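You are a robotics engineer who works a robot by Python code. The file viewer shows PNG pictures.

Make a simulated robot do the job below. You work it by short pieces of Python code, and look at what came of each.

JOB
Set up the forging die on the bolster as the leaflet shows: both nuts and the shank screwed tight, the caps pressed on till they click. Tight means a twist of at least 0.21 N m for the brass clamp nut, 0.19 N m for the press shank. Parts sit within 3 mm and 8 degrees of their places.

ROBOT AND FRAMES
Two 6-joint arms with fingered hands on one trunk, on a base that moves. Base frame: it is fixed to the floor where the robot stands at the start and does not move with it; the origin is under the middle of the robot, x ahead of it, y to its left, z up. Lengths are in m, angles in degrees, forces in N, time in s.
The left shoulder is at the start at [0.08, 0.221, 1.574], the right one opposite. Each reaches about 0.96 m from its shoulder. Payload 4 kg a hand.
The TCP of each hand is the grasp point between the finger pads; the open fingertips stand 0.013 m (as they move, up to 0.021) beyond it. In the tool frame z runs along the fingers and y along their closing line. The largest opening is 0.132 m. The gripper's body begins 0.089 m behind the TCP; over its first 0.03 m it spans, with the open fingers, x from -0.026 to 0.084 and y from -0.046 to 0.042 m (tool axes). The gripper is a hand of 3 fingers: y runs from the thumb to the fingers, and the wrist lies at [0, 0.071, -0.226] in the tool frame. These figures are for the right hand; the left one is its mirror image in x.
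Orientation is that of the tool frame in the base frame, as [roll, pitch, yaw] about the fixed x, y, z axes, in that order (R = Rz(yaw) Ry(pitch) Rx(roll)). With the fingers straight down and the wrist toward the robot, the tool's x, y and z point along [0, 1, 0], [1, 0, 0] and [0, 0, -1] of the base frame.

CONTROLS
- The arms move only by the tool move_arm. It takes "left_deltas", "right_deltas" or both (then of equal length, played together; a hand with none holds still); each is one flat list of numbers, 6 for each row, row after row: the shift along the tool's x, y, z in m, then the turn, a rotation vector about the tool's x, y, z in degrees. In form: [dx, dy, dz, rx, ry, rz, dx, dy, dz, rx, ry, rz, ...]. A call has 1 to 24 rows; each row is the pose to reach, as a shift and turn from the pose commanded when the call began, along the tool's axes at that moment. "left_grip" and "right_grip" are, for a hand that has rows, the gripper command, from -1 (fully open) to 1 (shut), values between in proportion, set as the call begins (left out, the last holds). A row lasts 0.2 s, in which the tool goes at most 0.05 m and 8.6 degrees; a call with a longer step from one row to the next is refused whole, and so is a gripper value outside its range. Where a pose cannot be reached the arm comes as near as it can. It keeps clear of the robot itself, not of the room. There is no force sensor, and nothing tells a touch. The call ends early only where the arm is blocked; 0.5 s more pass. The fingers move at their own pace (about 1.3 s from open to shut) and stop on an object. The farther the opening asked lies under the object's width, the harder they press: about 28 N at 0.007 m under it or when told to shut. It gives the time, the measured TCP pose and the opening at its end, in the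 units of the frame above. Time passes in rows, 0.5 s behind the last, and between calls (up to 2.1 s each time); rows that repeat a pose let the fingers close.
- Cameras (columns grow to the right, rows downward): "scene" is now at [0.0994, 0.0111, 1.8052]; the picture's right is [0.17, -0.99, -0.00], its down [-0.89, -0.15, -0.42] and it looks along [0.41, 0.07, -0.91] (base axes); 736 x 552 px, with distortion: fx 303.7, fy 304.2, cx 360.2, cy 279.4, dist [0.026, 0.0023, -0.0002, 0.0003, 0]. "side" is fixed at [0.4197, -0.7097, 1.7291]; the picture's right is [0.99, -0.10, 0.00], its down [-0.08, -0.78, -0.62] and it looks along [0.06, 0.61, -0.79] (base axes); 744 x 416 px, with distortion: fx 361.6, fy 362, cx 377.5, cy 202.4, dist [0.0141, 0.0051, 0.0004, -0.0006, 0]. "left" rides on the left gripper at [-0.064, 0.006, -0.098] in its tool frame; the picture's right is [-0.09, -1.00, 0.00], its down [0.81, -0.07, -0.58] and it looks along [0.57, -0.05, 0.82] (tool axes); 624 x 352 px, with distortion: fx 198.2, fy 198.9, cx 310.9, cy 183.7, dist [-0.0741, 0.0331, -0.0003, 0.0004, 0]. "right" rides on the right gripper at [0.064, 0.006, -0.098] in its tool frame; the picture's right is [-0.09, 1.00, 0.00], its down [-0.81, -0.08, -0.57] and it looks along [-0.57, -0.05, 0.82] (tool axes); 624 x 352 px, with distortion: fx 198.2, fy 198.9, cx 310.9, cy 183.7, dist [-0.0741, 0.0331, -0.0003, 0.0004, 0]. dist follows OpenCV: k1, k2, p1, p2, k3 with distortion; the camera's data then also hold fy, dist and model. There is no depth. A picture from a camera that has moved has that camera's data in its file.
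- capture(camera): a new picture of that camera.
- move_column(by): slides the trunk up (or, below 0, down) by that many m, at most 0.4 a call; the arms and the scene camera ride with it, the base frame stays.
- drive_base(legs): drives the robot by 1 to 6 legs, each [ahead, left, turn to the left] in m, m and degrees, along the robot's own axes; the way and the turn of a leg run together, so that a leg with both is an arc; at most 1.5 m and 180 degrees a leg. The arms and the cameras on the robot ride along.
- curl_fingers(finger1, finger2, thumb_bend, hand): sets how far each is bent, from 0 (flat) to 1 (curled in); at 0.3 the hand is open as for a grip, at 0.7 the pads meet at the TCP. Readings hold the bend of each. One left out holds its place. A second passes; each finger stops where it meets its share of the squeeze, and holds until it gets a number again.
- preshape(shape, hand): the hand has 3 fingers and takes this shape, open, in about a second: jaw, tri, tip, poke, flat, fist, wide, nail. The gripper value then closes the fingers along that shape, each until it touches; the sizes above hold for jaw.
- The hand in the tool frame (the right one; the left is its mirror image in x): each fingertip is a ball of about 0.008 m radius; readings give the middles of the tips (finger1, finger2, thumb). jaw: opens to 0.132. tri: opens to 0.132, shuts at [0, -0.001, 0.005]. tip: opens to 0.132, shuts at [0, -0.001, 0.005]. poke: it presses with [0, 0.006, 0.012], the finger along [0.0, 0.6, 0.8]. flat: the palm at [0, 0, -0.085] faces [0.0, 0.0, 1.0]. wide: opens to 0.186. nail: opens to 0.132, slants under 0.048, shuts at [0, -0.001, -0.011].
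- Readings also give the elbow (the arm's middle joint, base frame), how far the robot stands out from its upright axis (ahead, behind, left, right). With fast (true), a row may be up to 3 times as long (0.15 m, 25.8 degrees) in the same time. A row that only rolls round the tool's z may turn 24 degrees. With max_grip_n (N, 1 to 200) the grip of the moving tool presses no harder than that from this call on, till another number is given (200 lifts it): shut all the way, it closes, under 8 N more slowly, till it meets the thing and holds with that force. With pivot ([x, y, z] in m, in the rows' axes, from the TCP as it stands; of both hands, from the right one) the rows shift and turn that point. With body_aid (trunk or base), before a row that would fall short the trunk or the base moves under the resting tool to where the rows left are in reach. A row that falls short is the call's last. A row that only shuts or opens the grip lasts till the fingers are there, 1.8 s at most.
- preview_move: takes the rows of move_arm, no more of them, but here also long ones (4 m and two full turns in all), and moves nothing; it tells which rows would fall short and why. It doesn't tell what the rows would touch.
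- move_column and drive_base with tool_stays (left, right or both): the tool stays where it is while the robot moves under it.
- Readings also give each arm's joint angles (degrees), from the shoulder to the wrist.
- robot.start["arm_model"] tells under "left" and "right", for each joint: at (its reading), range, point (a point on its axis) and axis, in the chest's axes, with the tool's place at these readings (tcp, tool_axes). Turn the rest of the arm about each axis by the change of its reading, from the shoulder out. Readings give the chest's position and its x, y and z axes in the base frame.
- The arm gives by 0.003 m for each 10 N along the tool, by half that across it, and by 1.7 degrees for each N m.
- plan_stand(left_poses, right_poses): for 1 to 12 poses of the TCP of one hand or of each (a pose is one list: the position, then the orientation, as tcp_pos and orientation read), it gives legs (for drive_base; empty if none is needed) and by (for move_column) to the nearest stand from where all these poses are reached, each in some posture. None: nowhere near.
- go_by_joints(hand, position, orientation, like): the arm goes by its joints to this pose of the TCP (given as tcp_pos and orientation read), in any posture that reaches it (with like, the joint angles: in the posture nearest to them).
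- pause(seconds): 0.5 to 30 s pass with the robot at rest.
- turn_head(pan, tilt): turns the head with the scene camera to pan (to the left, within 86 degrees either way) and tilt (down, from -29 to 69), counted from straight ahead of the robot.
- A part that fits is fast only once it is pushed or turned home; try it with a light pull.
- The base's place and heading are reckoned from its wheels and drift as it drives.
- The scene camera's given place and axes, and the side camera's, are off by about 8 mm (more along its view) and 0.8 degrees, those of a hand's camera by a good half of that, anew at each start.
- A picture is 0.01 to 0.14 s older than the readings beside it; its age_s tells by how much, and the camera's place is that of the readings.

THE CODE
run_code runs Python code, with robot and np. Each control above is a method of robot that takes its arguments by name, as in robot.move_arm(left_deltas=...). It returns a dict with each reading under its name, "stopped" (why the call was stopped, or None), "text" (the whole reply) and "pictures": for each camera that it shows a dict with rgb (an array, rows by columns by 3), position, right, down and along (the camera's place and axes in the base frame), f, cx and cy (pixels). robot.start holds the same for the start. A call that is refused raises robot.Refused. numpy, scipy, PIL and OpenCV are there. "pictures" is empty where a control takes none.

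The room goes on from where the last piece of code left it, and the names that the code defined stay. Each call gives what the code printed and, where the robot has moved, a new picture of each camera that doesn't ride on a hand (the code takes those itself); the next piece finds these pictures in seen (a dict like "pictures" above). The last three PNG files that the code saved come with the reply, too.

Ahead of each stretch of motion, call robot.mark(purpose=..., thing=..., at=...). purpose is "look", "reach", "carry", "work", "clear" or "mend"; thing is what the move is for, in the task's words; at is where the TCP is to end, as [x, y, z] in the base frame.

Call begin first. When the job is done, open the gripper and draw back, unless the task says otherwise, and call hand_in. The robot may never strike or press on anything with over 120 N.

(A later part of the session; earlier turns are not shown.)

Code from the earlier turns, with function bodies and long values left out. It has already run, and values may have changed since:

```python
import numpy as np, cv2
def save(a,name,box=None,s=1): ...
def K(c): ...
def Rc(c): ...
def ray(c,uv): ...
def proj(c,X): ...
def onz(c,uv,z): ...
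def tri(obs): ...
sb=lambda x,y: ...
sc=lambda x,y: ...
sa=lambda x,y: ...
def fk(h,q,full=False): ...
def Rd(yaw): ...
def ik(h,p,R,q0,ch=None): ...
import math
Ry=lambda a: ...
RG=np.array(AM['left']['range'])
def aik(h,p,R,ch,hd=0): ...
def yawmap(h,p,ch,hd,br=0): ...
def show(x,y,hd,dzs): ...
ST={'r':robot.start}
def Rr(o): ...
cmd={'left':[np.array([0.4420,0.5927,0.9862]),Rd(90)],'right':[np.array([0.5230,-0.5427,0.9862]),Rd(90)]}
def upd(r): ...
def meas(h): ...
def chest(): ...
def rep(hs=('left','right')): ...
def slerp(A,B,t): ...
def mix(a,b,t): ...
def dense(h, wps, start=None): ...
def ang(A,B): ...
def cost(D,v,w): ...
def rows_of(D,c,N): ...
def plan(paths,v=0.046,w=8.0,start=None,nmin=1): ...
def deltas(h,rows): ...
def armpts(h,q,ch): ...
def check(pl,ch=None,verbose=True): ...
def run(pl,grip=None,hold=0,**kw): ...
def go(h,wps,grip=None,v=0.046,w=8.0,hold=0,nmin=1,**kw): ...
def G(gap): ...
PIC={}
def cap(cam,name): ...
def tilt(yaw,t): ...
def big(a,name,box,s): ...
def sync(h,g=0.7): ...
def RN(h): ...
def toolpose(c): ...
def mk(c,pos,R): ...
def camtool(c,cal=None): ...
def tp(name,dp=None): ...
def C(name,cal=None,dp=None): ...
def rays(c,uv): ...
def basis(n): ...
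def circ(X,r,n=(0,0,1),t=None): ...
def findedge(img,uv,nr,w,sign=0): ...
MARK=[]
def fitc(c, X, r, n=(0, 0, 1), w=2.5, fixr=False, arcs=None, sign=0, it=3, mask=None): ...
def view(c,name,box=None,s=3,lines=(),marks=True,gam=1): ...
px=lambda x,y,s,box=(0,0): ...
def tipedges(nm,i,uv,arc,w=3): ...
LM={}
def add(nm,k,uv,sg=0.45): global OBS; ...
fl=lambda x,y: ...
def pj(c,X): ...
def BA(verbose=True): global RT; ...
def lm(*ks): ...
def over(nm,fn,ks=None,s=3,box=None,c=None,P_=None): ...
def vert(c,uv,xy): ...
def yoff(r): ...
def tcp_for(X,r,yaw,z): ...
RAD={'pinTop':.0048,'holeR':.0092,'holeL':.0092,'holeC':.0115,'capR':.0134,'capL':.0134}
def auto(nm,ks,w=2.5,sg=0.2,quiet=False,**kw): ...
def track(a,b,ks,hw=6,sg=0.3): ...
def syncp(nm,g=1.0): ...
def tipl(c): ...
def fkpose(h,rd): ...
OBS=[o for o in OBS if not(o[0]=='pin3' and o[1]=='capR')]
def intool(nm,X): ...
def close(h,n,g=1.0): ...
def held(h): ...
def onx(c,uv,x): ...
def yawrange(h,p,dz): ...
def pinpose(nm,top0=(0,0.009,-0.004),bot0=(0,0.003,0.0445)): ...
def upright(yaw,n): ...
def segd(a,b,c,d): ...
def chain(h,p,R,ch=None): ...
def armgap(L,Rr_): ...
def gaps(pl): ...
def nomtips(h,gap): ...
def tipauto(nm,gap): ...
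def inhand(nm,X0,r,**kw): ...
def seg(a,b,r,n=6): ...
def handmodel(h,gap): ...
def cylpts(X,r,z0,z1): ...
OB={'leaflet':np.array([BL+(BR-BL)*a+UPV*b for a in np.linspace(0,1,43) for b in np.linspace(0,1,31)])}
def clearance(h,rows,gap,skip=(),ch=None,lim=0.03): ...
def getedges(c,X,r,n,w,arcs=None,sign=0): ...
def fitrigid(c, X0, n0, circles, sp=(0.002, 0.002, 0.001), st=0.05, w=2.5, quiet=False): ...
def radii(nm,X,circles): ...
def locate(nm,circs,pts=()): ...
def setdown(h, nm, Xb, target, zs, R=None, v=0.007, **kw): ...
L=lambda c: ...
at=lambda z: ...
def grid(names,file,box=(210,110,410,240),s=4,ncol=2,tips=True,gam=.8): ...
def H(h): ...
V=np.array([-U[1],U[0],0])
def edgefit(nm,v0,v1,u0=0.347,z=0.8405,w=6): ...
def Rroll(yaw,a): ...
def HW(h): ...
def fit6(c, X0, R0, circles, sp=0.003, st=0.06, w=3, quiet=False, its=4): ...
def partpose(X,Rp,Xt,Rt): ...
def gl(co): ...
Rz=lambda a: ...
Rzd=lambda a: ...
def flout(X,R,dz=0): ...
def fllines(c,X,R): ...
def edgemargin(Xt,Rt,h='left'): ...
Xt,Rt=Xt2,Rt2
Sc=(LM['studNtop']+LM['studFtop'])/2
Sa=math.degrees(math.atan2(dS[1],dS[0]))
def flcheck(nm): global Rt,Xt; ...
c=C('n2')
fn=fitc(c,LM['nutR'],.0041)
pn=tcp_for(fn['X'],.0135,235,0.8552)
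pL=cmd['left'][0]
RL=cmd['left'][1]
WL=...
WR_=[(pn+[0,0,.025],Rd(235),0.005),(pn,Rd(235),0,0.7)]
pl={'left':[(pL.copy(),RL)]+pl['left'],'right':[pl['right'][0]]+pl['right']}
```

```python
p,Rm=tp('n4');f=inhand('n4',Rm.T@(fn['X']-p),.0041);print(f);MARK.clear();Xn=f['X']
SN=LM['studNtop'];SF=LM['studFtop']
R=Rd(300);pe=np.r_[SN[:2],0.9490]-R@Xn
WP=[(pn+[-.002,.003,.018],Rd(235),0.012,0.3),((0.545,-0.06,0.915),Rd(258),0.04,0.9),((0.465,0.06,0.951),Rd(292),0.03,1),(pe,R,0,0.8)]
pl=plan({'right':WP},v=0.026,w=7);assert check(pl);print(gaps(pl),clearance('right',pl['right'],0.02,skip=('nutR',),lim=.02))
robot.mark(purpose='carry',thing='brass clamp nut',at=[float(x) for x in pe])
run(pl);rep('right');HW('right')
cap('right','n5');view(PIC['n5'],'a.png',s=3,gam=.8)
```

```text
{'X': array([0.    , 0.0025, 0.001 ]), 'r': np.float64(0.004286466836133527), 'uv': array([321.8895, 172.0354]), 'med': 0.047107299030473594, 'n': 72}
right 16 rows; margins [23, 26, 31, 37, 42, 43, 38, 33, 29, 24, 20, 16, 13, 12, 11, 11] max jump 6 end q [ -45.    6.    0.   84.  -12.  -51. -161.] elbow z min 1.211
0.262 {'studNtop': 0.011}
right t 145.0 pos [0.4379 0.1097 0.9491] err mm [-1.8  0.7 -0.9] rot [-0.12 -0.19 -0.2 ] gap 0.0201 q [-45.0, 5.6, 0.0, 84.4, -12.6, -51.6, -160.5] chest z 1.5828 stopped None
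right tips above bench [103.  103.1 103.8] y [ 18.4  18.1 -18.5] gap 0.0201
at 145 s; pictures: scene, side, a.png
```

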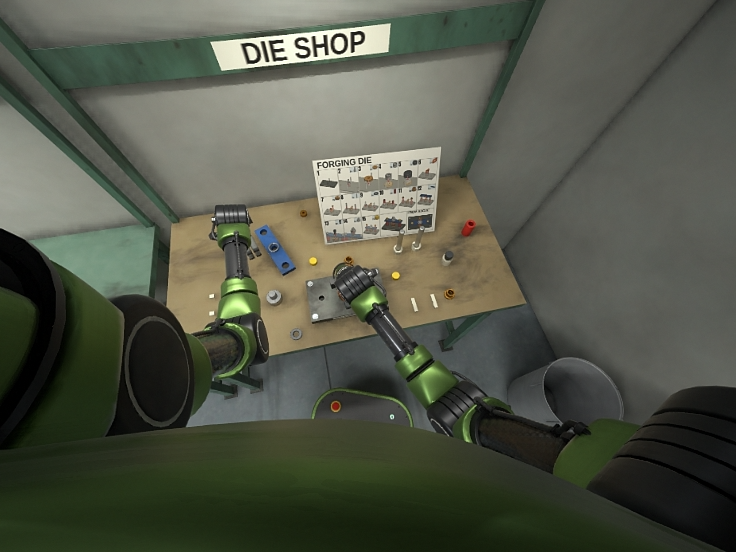

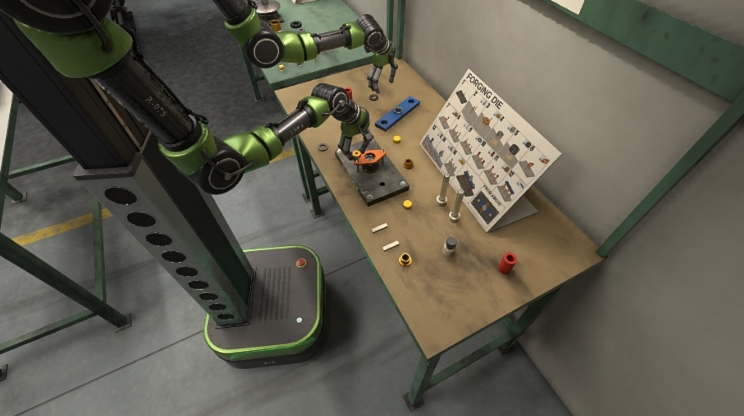

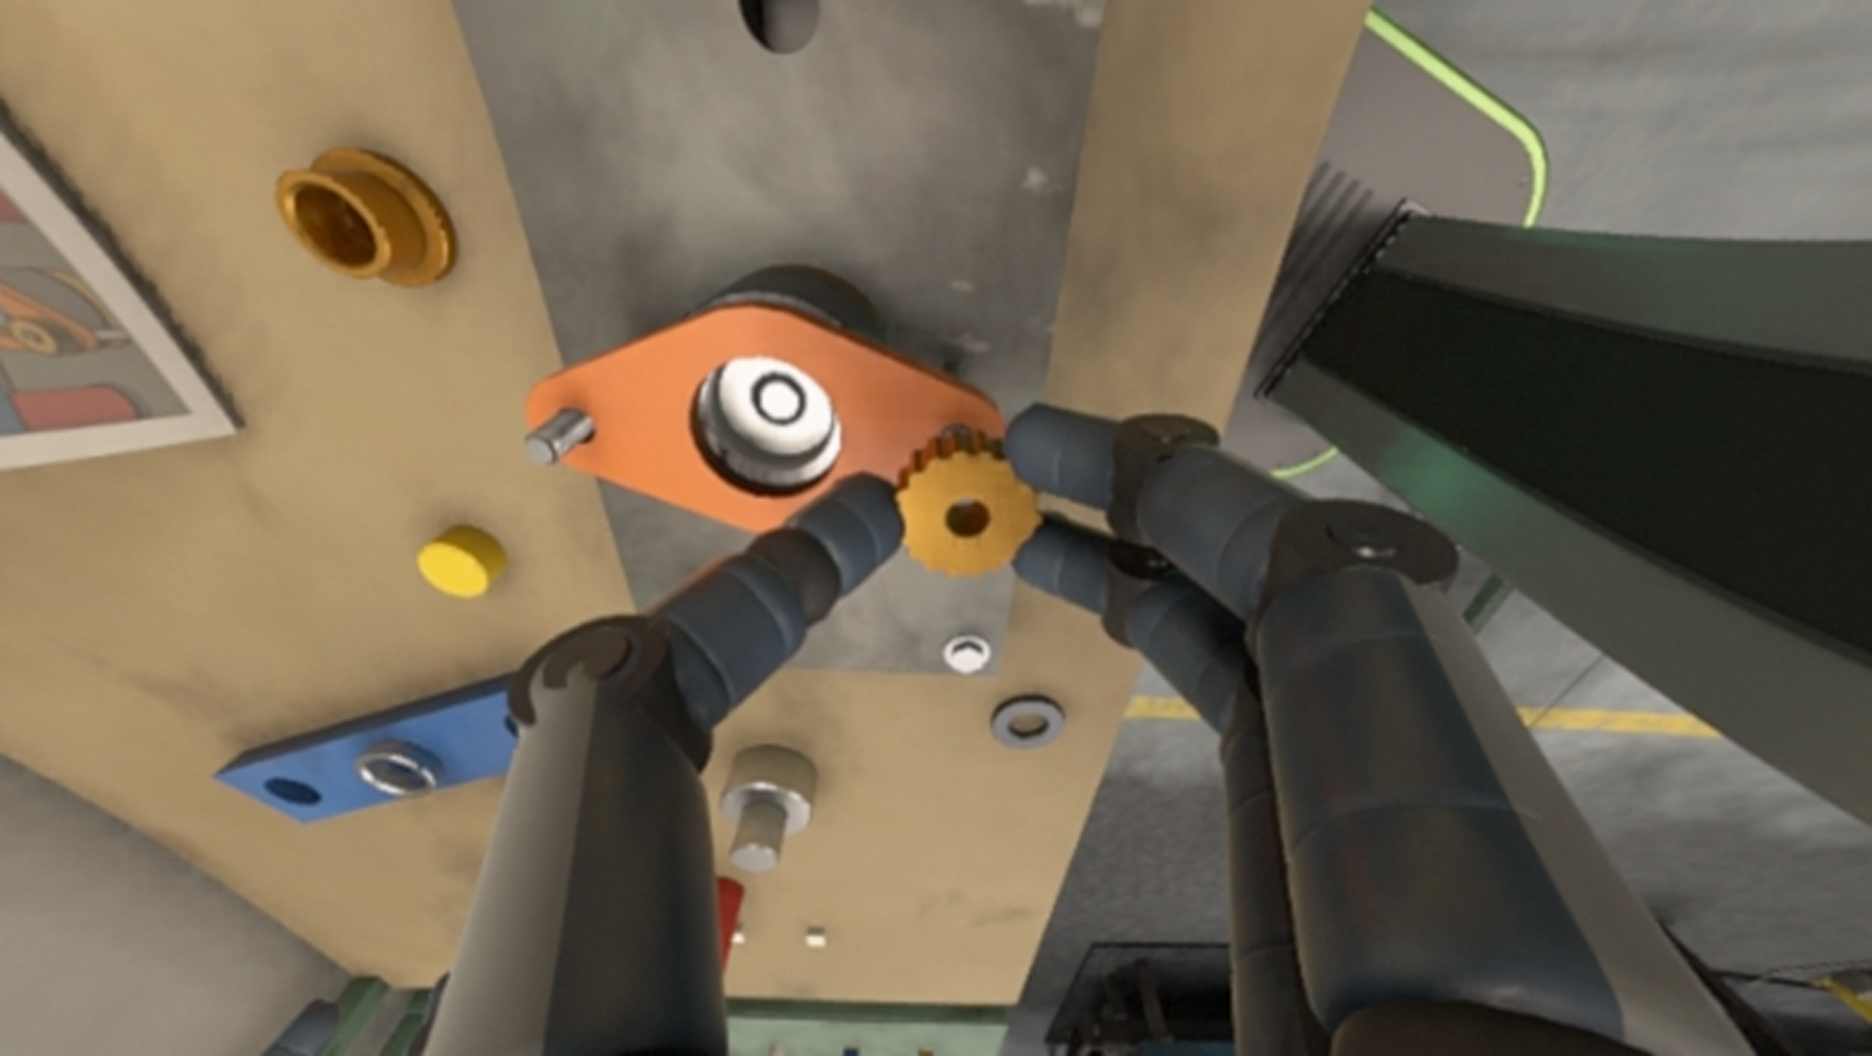

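```python
p,Rm=tp('i6');LM['flC']=np.r_[Sc[:2],0.9137];RAD['flC']=.018
c=C('n5');f=fitc(c,LM['flC'],.018);print(f);f2=fitc(c,LM['holeR'],.0092,arcs=[(10,170)],fixr=True);print(f2['X']-LM['holeR'])
f3=fitc(c,LM['studFtop'],.003,w=2);print(f3['X']-LM['studFtop']);f4=fitc(c,LM['capL'],.0134);print(f4['X']-LM['capL']);f5=fitc(c,LM['washerN'],.0107);print(f5['X']-LM['washerN'])
fnh=inhand('n5',Xn,.0042);print(fnh)
view(c,'a.png',(120,0,380,260),4,gam=.8,lines=[proj(c,circ(LM['studNtop'],.004)),proj(c,circ(np.r_[SN[:2],0.9137],.0046))])
```

```text
{'X': array([0.4794, 0.126 , 0.9137]), 'r': np.float64(0.01795123848789525), 'uv': array([254.5417, 143.7291]), 'med': 0.13176036977741307, 'n': 67}
[-0.0012  0.0013  0.    ]
[-0.0002  0.0015  0.    ]
[-0.0002  0.0018  0.    ]
[-0.      0.0015  0.    ]
{'X': array([-0.0003,  0.0025,  0.001 ]), 'r': np.float64(0.0042295217892233975), 'uv': array([322.0279, 172.5287]), 'med': 0.09089673588971481, 'n': 72}
at 145 s; pictures: a.png
```

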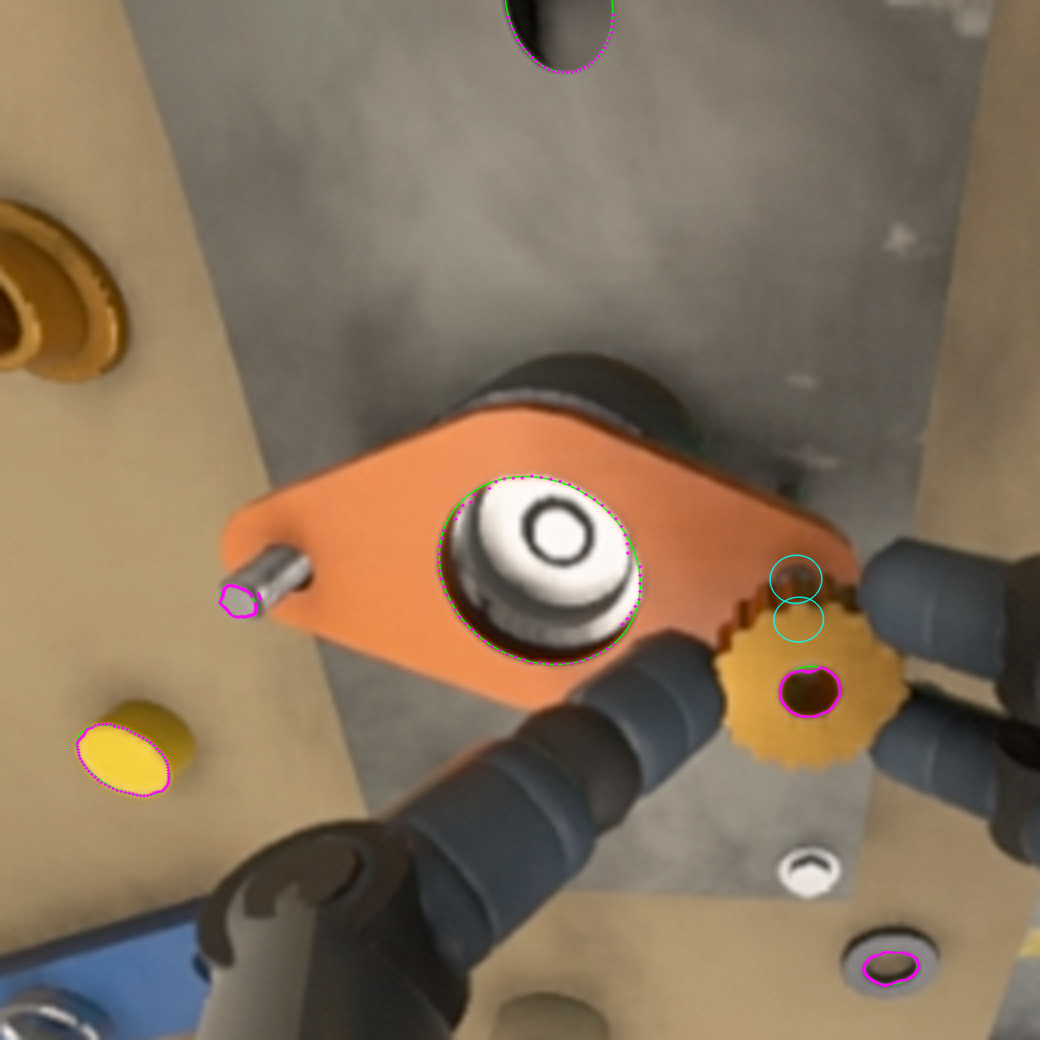

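```python
OBS=[o for o in OBS if o[1] not in('washerN',)]
RAD['washerN']=.0107
add('i1','washerN',proj(C('i1'),LM['washerN'])[0],.3);add('n5','washerN',f5['uv'],.4)
add('n5','holeR',f2['uv'],.3);add('n5','studFtop',f3['uv'],.3);add('n5','capL',f4['uv'],.2);add('n5','flC',f['uv'],.2)
add('i6','flC',proj(camtool(PIC['i6']),Xt)[0],.6)
BA(False);print(LM['flC'],LM['washerN'],LM['studNtop'])
SN=LM['studNtop'];SF=LM['studFtop'];Xn=fnh['X']
p,Rm=tp('n5');print('nut bottom - stud',((p+Rm@(Xn+[0,0,.014])-SN)*1e3).round(1),np.degrees(Rm[:2,2]).round(1))
syncp('n5');R=Rd(300)
run({'right':[(np.r_[SN[:2],z]-R@Xn,R) for z in (0.9470,0.9452)]});rep('right')
cap('right','n6');c=C('n6');add('n6','holeR',fitc(c,LM['holeR'],.0092,arcs=[(10,170)],fixr=True)['uv'],.4)
locate('n6',['studFtop','capL','flC','washerN'])
Xn=inhand('n6',Xn,.0042)['X'];p,Rm=tp('n6');print('nut bottom - stud',((p+Rm@(Xn+[0,0,.014])-SN)*1e3).round(1),np.degrees(Rm[:2,2]).round(1));MARK.clear()
c=C('n6');view(c,'a.png',(270,110,380,220),8,gam=.7,lines=[proj(c,circ(np.r_[SN[:2],0.9137],.0046))])
```

```text
[0.4801 0.1249 0.9135] [0.3197 0.2628 0.8443] [0.4375 0.1078 0.9295]
nut bottom - stud [-1.1  0.2  4.5] [ 0.2 -0.2]
right t 145.8 pos [0.4396 0.1091 0.9462] err mm [-0.2  0.3  0. ] rot [-0.22 -0.01  0.3 ] gap 0.0201 q [-44.8, 5.8, 0.0, 83.7, -12.1, -51.0, -161.3] chest z 1.5828 stopped None
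n6 studFtop d mm [1.  1.4] r 2.95 med 0.09 n 72
n6 capL d mm [0.8 2.1] r 13.74 med 0.15 n 72
n6 flC d mm [0.3 1. ] r 18.14 med 0.13 n 69
n6 washerN d mm [-1.   2.1] r 10.27 med 0.21 n 72
tp-cmd mm [0.1 0.2 0.1] [-0.16 -0.03  0.33]
nut bottom - stud [0.1 0.1 1.8] [ 0.  -0.2]
at 146 s; pictures: scene, side, a.png
```

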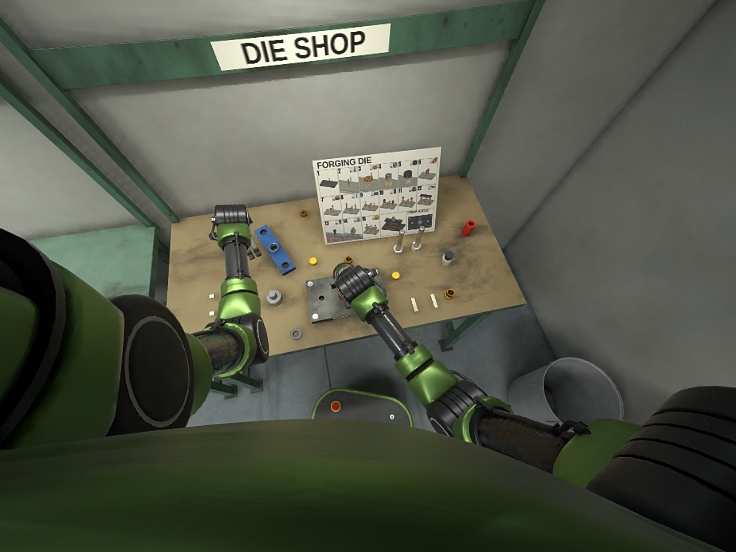

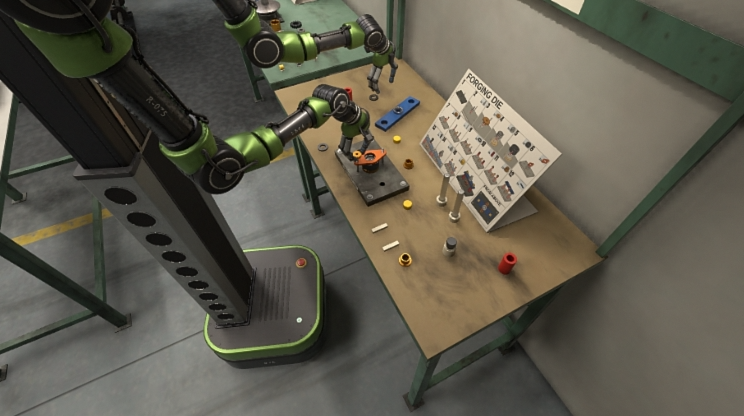

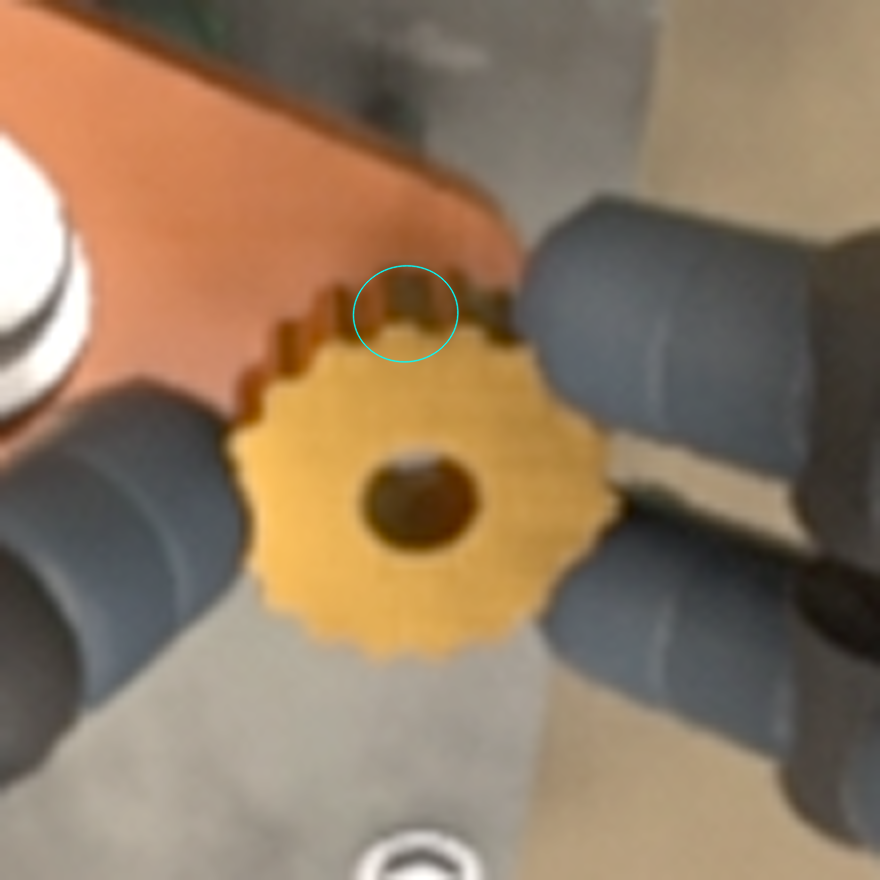

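```python
def nutz(nm,h='right',lms=('studFtop','capL','flC')):
    global Xn
    cap(h,nm);locate(nm,list(lms));ct=camtool(PIC[nm])
    f=fitc(ct,Xn,.0042,w=3);p,Rm=tp(nm);print('in hand',(f['X']*1e3).round(1),'r',round(f['r']*1e3,2),'nut top',(p+Rm@f['X']).round(4));return f
run({'right':[(np.r_[SN[:2],z]-R@Xn,R) for z in (0.9430,0.9405,0.9380)]});rep('right')
f=nutz('n7');view(C('n7'),'a.png',(270,110,380,220),8,gam=.7)
```

```text
right t 147.1 pos [0.4401 0.1081 0.9398] err mm [ 0.3 -0.8  0.8] rot [-0.17 -0.1   0.3 ] gap 0.0198 q [-44.7, 6.0, 0.0, 82.3, -12.3, -49.8, -161.0] chest z 1.5828 stopped None
n7 studFtop d mm [1.  0.7] r 2.95 med 0.09 n 72
n7 capL d mm [1.1 1.4] r 13.69 med 0.15 n 72
n7 flC d mm [0.3 0.3] r 18.17 med 0.15 n 67
tp-cmd mm [ 0.2 -0.1  0.8] [-0.13 -0.04  0.35]
in hand [0.  2.9 1. ] r 4.28 nut top [0.4376 0.1073 0.9388]
at 147 s; pictures: scene, side, a.png
```

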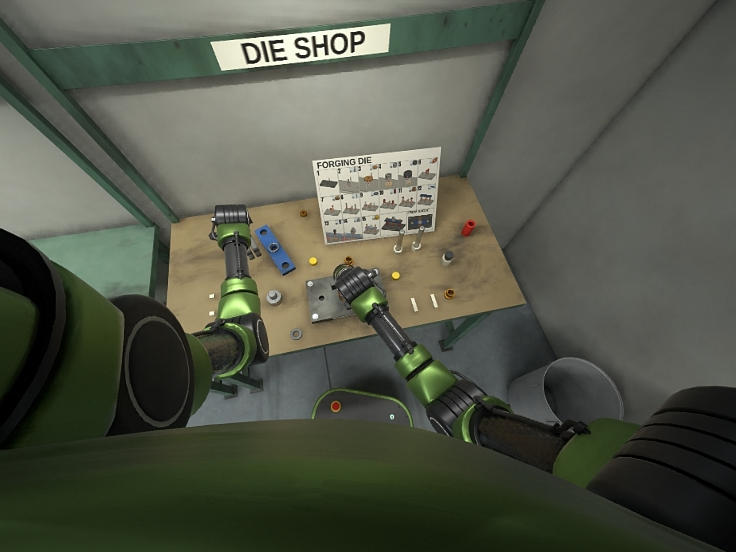

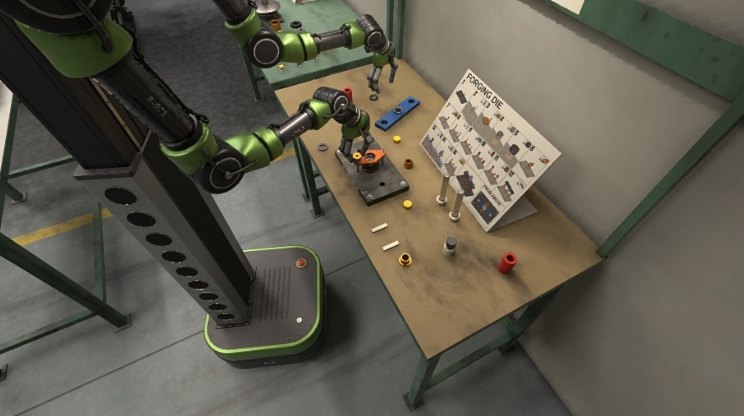

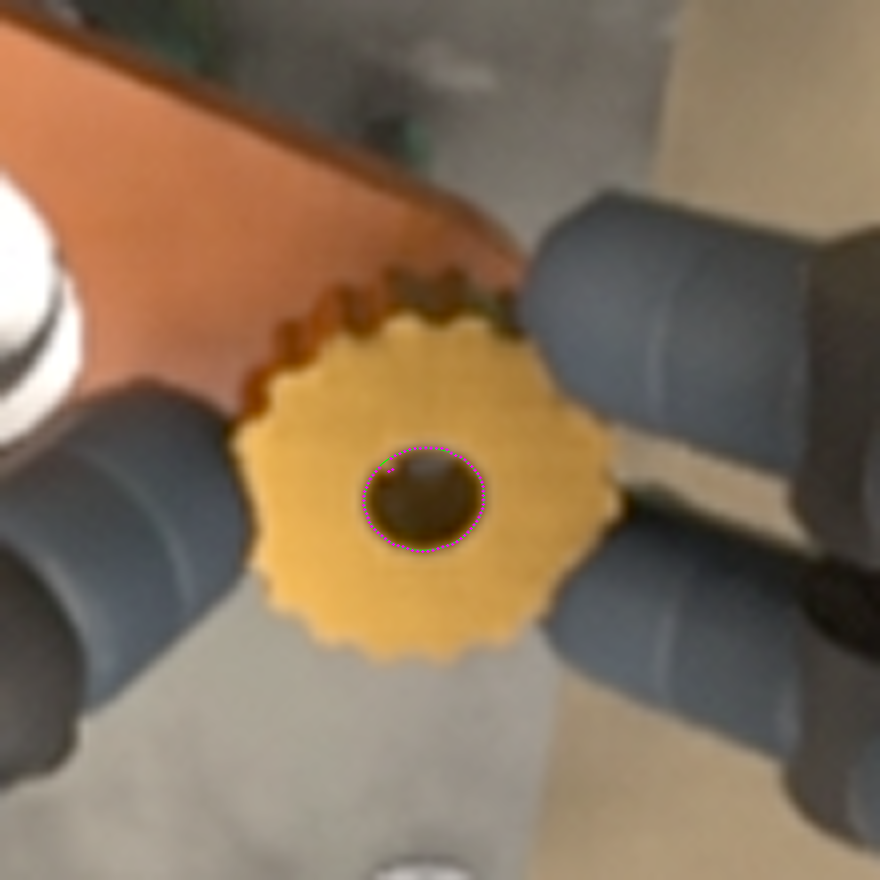

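```python
run({'right':[(np.r_[SN[:2],z]-R@Xn,R) for z in (0.9350,0.9320,0.9295)]});rep('right');HW('right')
f=nutz('n8');view(C('n8'),'a.png',(270,110,380,220),8,gam=.7)
```

```text
right t 148.3 pos [0.4404 0.1093 0.9325] err mm [0.6 0.4 2. ] rot [-0.22 -0.01  0.3 ] gap 0.0199 q [-44.7, 6.2, 0.0, 80.7, -12.5, -48.6, -160.6] chest z 1.5825 stopped None
right tips above bench [87.  87.3 87.8] y [ 18.7  18.3 -17.1] gap 0.0199
n8 studFtop d mm [0.2 0.4] r 2.89 med 0.07 n 72
n8 capL d mm [-0.1  0.2] r 13.51 med 0.18 n 72
n8 flC d mm [0.1 0.3] r 18.04 med 0.14 n 61
tp-cmd mm [0.2 0.  1.8] [-0.16 -0.    0.32]
in hand [-0.8  2.8  1. ] r 4.28 nut top [0.4372 0.1081 0.9313]
at 148 s; pictures: scene, side, a.png
```

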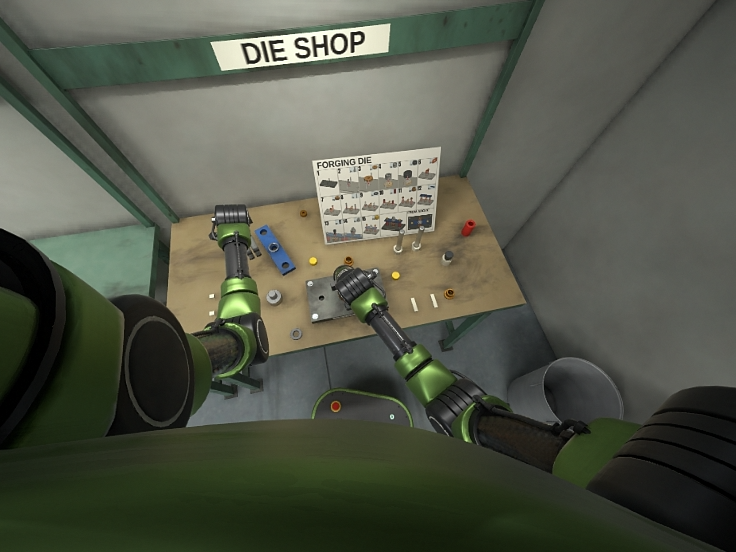

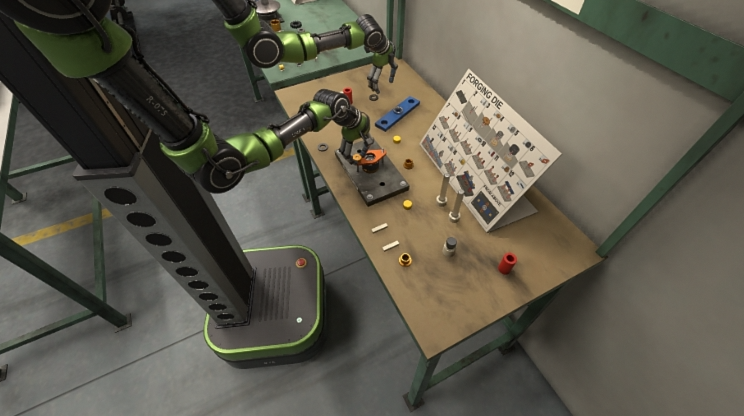

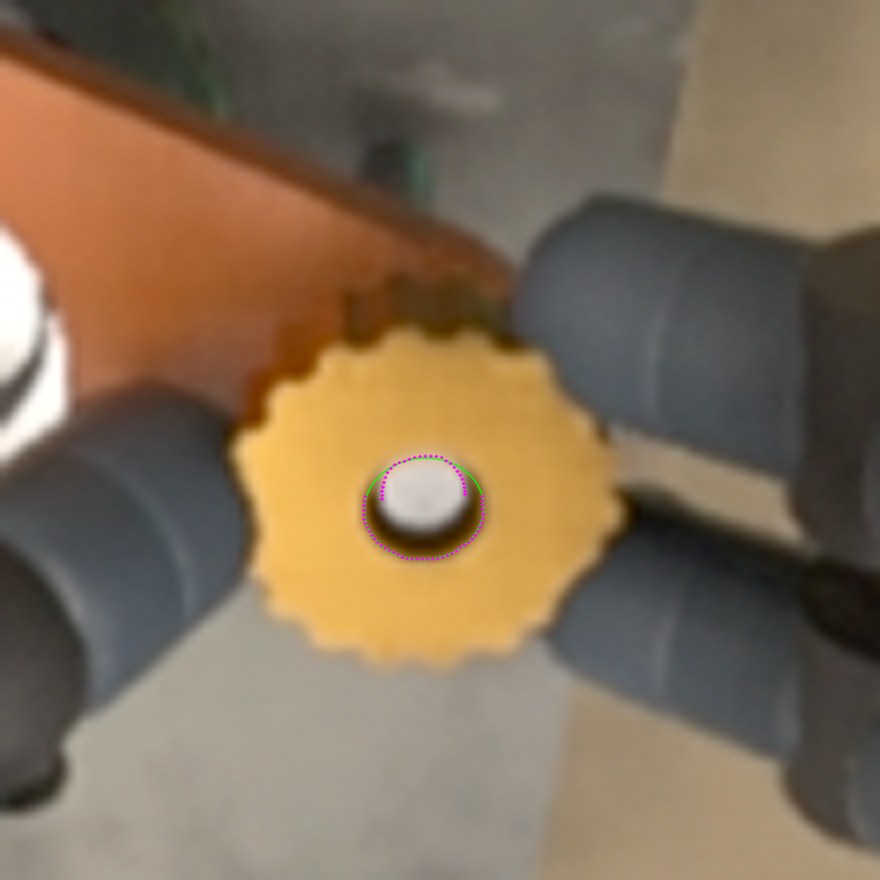

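```python
def turn(h,deg,piv,step=15,grip=None,pre=0,dry=False,**kw):
    # pure roll about the tool's z through piv (tool frame); positive = clockwise from above
    n=math.ceil(abs(deg)/step)+1;wt=np.ones(n);wt[0]=.5;wt[-1]=.5
    if n<3: wt[:]=1
    A=[0.0]*pre+list(np.cumsum(wt)/wt.sum()*deg)
    a={h+'_deltas':[x for t in A for x in (0,0,0,0,0,float(t))],'pivot':[float(piv[0]),float(piv[1]),0.0]}
    p,R=cmd[h];P=p+R@[piv[0],piv[1],0];rows=[(P-R@Rzd(t)@[piv[0],piv[1],0],R@Rzd(t)) for t in A]
    if dry: check({h:rows});return robot.preview_move(**a)['text']
    if grip is not None: a[h+'_grip']=float(grip)
    r=robot.move_arm(**a,**kw);cmd[h]=[rows[-1][0].copy(),rows[-1][1].copy()];upd(r)
    if r['stopped']: print('STOPPED',r['text'][:600])
    rep(h);return r
piv=cmd['right'][1].T@(np.r_[SN[:2],cmd['right'][0][2]]-cmd['right'][0]);print(piv)
for d_ in(155,200,260): print(turn('right',d_,piv,dry=True)[:700])
```

```text
[-0.0003  0.0025  0.    ]
right 12 rows; margins [22, 40, 50, 43, 34, 26, 19, 13, 8, 5, 3, 2] max jump 19 end q [ -44.   33.    0.   41.   -8. -113.  -12.] elbow z min 1.215
every row is in reach
right fingertips at the last pose, as now bent (base frame): [[0.436, 0.127, 0.926], [0.456, 0.113, 0.927], [0.426, 0.092, 0.927]]
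right 15 rows; margins [22, 41, 50, 42, 34, 26, 18, 12, 8, 4, 2, 2, 2, 3, 4] max jump 19 end q [ -38.   30.    0.   45.   19. -111.   30.] elbow z min 1.215
every row is in reach
right fingertips at the last pose, as now bent (base frame): [[0.451, 0.122, 0.926], [0.455, 0.099, 0.927], [0.418, 0.104, 0.927]]
right 19 rows; margins [22, 41, 50, 42, 33, 25, 18, 12, 7, 4, 2, 2, 2, 4, 6, 11, 16, 23, 27] max jump 19 end q [-34.  18.   0.  64.  40. -88.  81.] elbow z min 1.215
every row is in reach
right fingertips at the last pose, as now bent (base frame): [[0.457, 0.103, 0.926], [0.439, 0.088, 0.927], [0.425, 0.122, 0.927]]
at 148 s; pictures: scene, side
```

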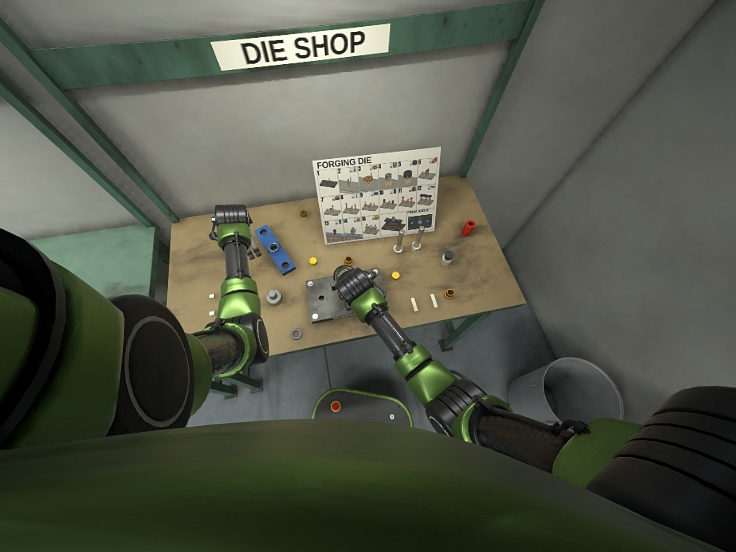

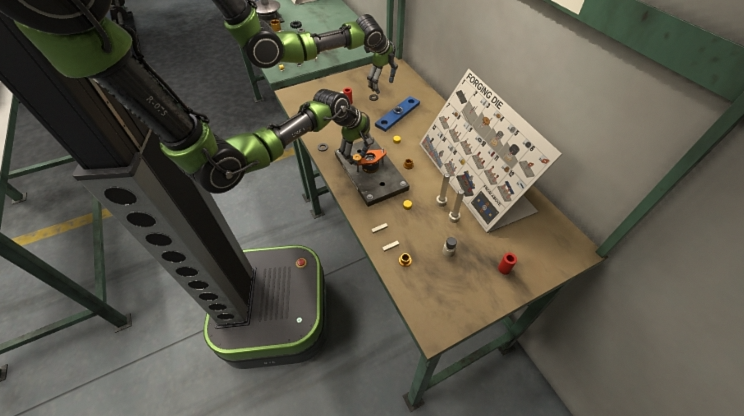

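```python
def teeth(nm,X,n=20):
    ct=camtool(PIC[nm]);t=np.radians(np.arange(0,360,1.0));out=[]
    uv=proj(ct,X+.0137*np.c_[np.cos(t),np.sin(t),0*t]);uv2=proj(ct,X+.0147*np.c_[np.cos(t),np.sin(t),0*t]);nr=uv2-uv;sc=np.linalg.norm(nr,axis=1);nr/=sc[:,None]
    e,ok,st=findedge(ct['rgb'],uv,nr,2.5,0);rad=((e-uv)*nr).sum(1)/sc
    m=ok&(np.abs(np.degrees(t)-180)<32);z=((rad[m]-rad[m].mean())*np.exp(1j*n*t[m])).mean();return round(float(np.degrees(np.angle(z))/n),1),round(float(abs(z)*2),2)
def depth(nm,h='right'):
    # nut top over the stud top, from the stud top's place in the picture
    ct=camtool(PIC[nm]);p,Rm=tp(nm);S=Rm.T@(STUD-p)
    fh=fitc(ct,Xn,.0042,w=3,arcs=[(5,175)],fixr=True);o,d=ray(ct,fh['uv'])
    fs=fitc(ct,S,.0029,w=2.5);o2,d2=ray(ct,fs['uv']);S2=o2+d2*(S[2]-o2[2])/d2[2]
    Xh=o+d*(S2[0]-o[0])/d[0];return round(float((S2[2]-Xh[2])*1e3),2),Xh.round(4),round(fs['r']*1e3,2)
STUD=SN
print('n8',depth('n8'),teeth('n8',f['X']),'n6',teeth('n6',Xn));MARK.clear()
robot.mark(purpose='work',thing='brass clamp nut',at=[float(x) for x in cmd['right'][0]])
turn('right',150,piv);HW('right')
cap('right','n9');view(C('n9'),'a.png',s=2,gam=.8);grid(['n8','n9'],'b.png',tips=False,box=(270,120,380,220),s=8)
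```

```text
n8 (2.61, array([-0.0004,  0.0028,  0.0002]), np.float64(3.03)) (-2.8, 0.37) n6 (-1.9, 0.28)
right t 151.0 pos [0.4372 0.1069 0.9316] err mm [1.2 1.1 1.1] rot [ 0.04 -0.14  0.4 ] gap 0.0187 q [-44.9, 31.2, 0.0, 44.1, -10.9, -113.8, -16.4] chest z 1.583 stopped None
right tips above bench [85.7 86.5 86.9] y [ 17.   18.3 -17.1] gap 0.0187
at 151 s; pictures: scene, side, a.png, b.png
```

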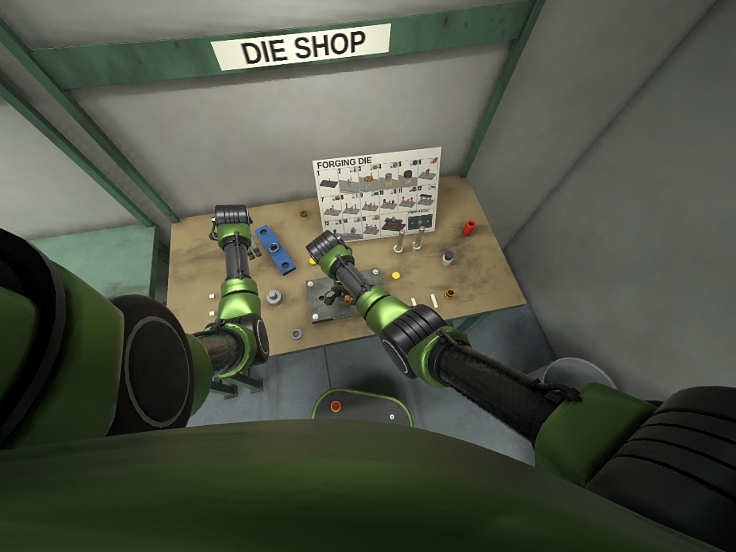

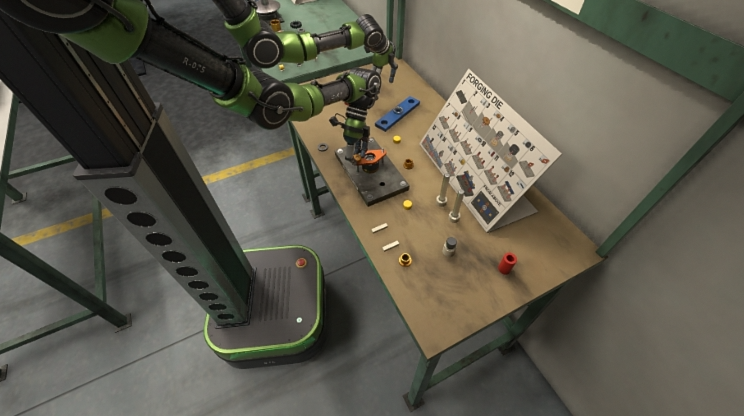

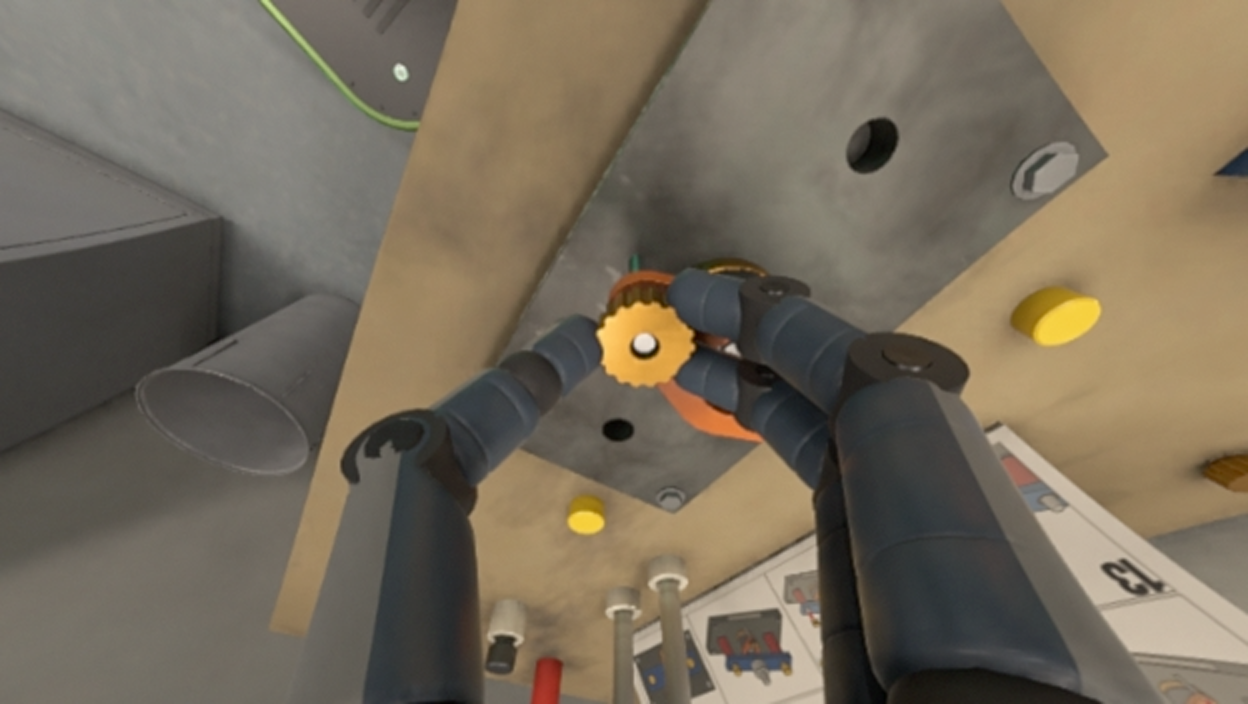

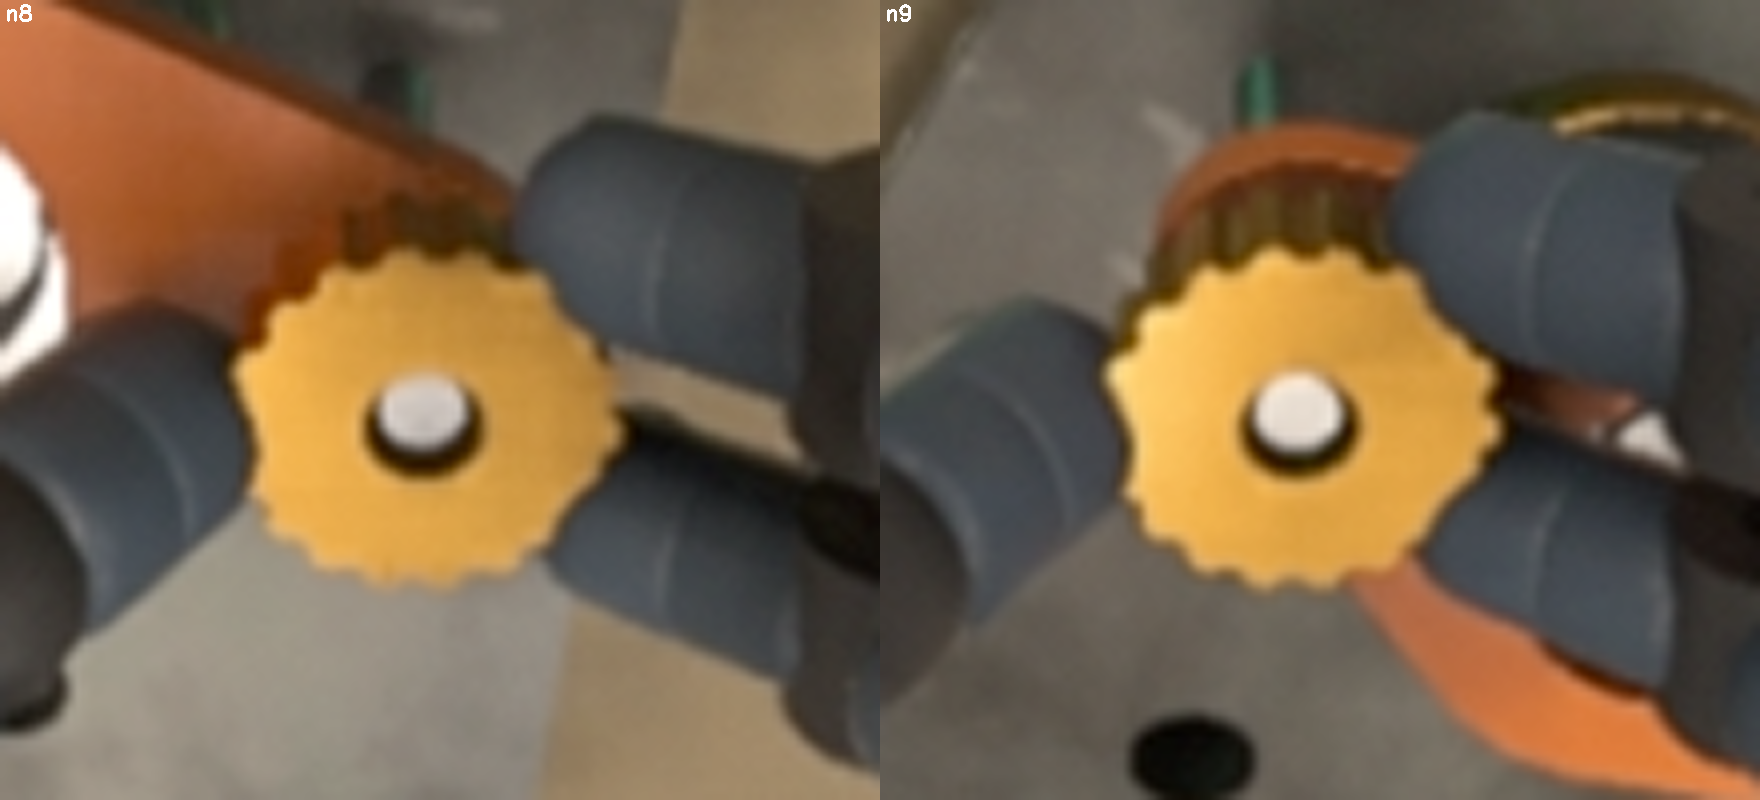

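```python
locate('n9',['holeL','holeR','capL','capR'])
d9=depth('n9');print('n9',d9,teeth('n9',d9[1]))
view(PIC['n9'],'a.png',(290,130,360,200),12,gam=.6)
# nut thickness from the pictures on the bench
c=C('n3');MARK.clear()
view(c,'b.png',(290,130,360,200),12,gam=.6,lines=[proj(c,circ(np.r_[fn['X'][:2],z],.0145)) for z in(0.8549,0.841)])
print(tp('n8')[0],tp('n9')[0])
```

```text
n9 holeL d mm [0.4 1.1] r 9.17 med 0.04 n 72
n9 holeR d mm [0.5 0.2] r 8.92 med 0.07 n 72
n9 capL d mm [0.8 1.3] r 13.65 med 0.12 n 72
n9 capR d mm [ 0.6 -0.3] r 13.83 med 0.23 n 72
tp-cmd mm [ 0.7 -0.1  1.1] [-0.04 -0.14  0.42]
code110:5: RuntimeWarning: Mean of empty slice.
  m=ok&(np.abs(np.degrees(t)-180)<32);z=((rad[m]-rad[m].mean())*np.exp(1j*n*t[m])).mean();return round(float(np.degrees(np.angle(z))/n),1),round(float(abs(z)*2),2)
numpy/_core/_methods.py:144: RuntimeWarning: invalid value encountered in scalar divide
  ret = ret.dtype.type(ret / rcount)
n9 (-2.26, array([-0.    ,  0.0026,  0.0043]), np.float64(3.07)) (nan, nan)
[0.44   0.1089 0.9323] [0.4367 0.1057 0.9316]
at 151 s; pictures: a.png, b.png
```

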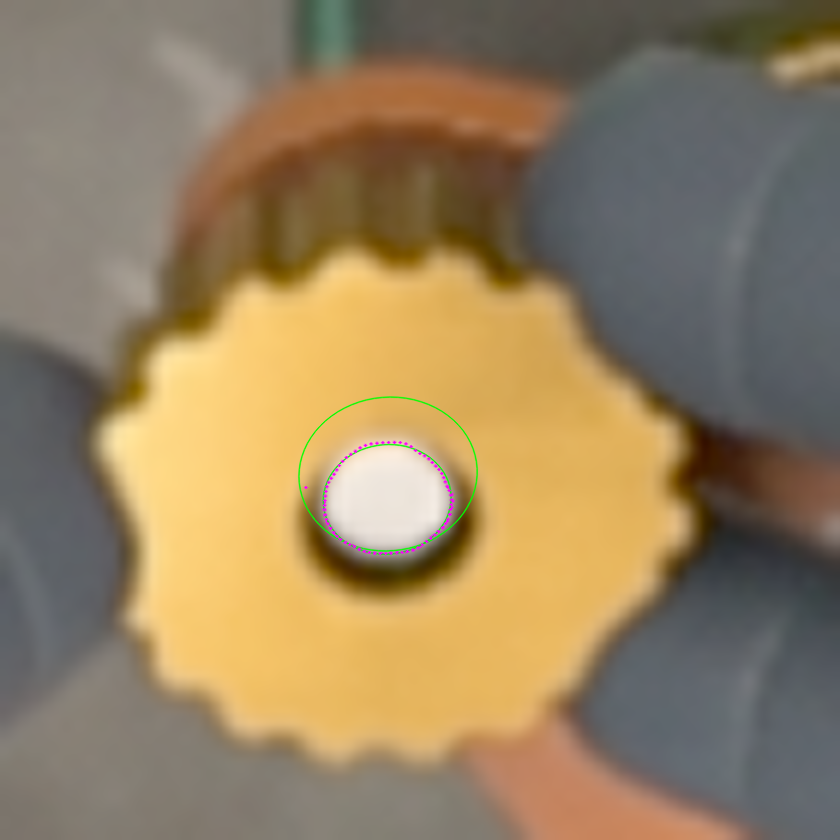

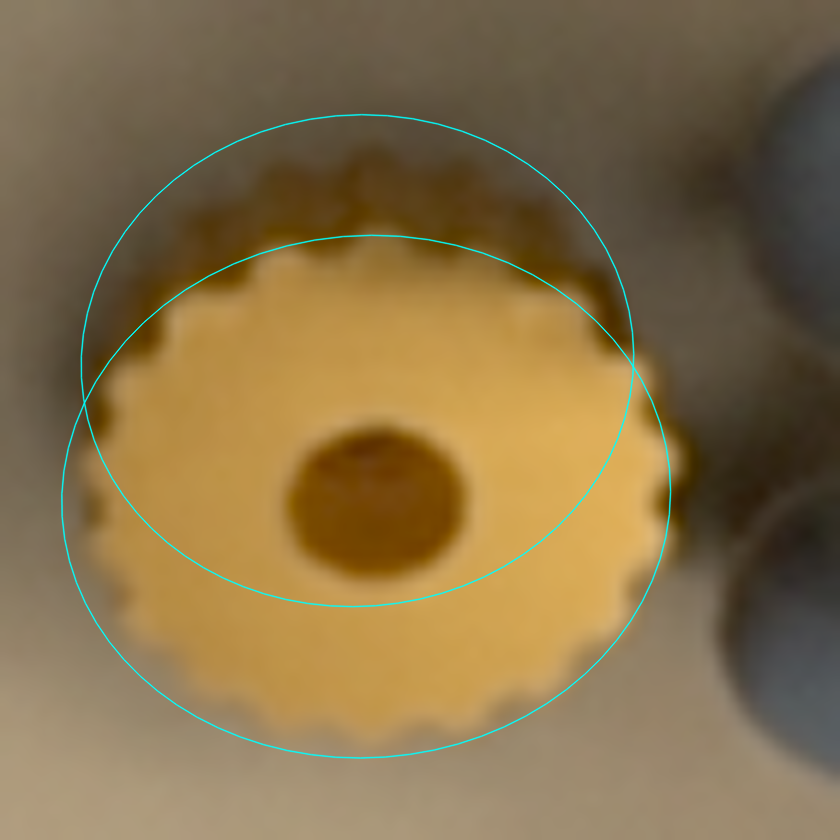

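```python
def depth(nm,X0=None):
    ct=camtool(PIC[nm]);p,Rm=tp(nm);S=Rm.T@(STUD-p);X0=Xn if X0 is None else X0
    fh=fitc(ct,X0,.0042,w=2.5,arcs=[(0,180)],fixr=True,sign=1);o,d=ray(ct,fh['uv'])
    fs=fitc(ct,S,.003,w=2.5,sign=-1);o2,d2=ray(ct,fs['uv']);S2=o2+d2*(S[2]-o2[2])/d2[2]
    Xh=o+d*(S2[0]-o[0])/d[0];return round(float((S2[2]-Xh[2])*1e3),2),fh['X'],round(fs['r']*1e3,2)
for nm in('n8','n9'):
    MARK.clear();d_=depth(nm);print(nm,d_,teeth(nm,d_[1]))
view(PIC['n9'],'a.png',(290,130,360,200),12,gam=.6)
```

```text
n8 (2.61, array([-0.0009,  0.0028,  0.001 ]), np.float64(3.03)) (-2.8, 0.36)
n9 (2.28, array([-0.0008,  0.0024,  0.001 ]), np.float64(3.07)) (-3.8, 0.4)
at 151 s; pictures: a.png
```

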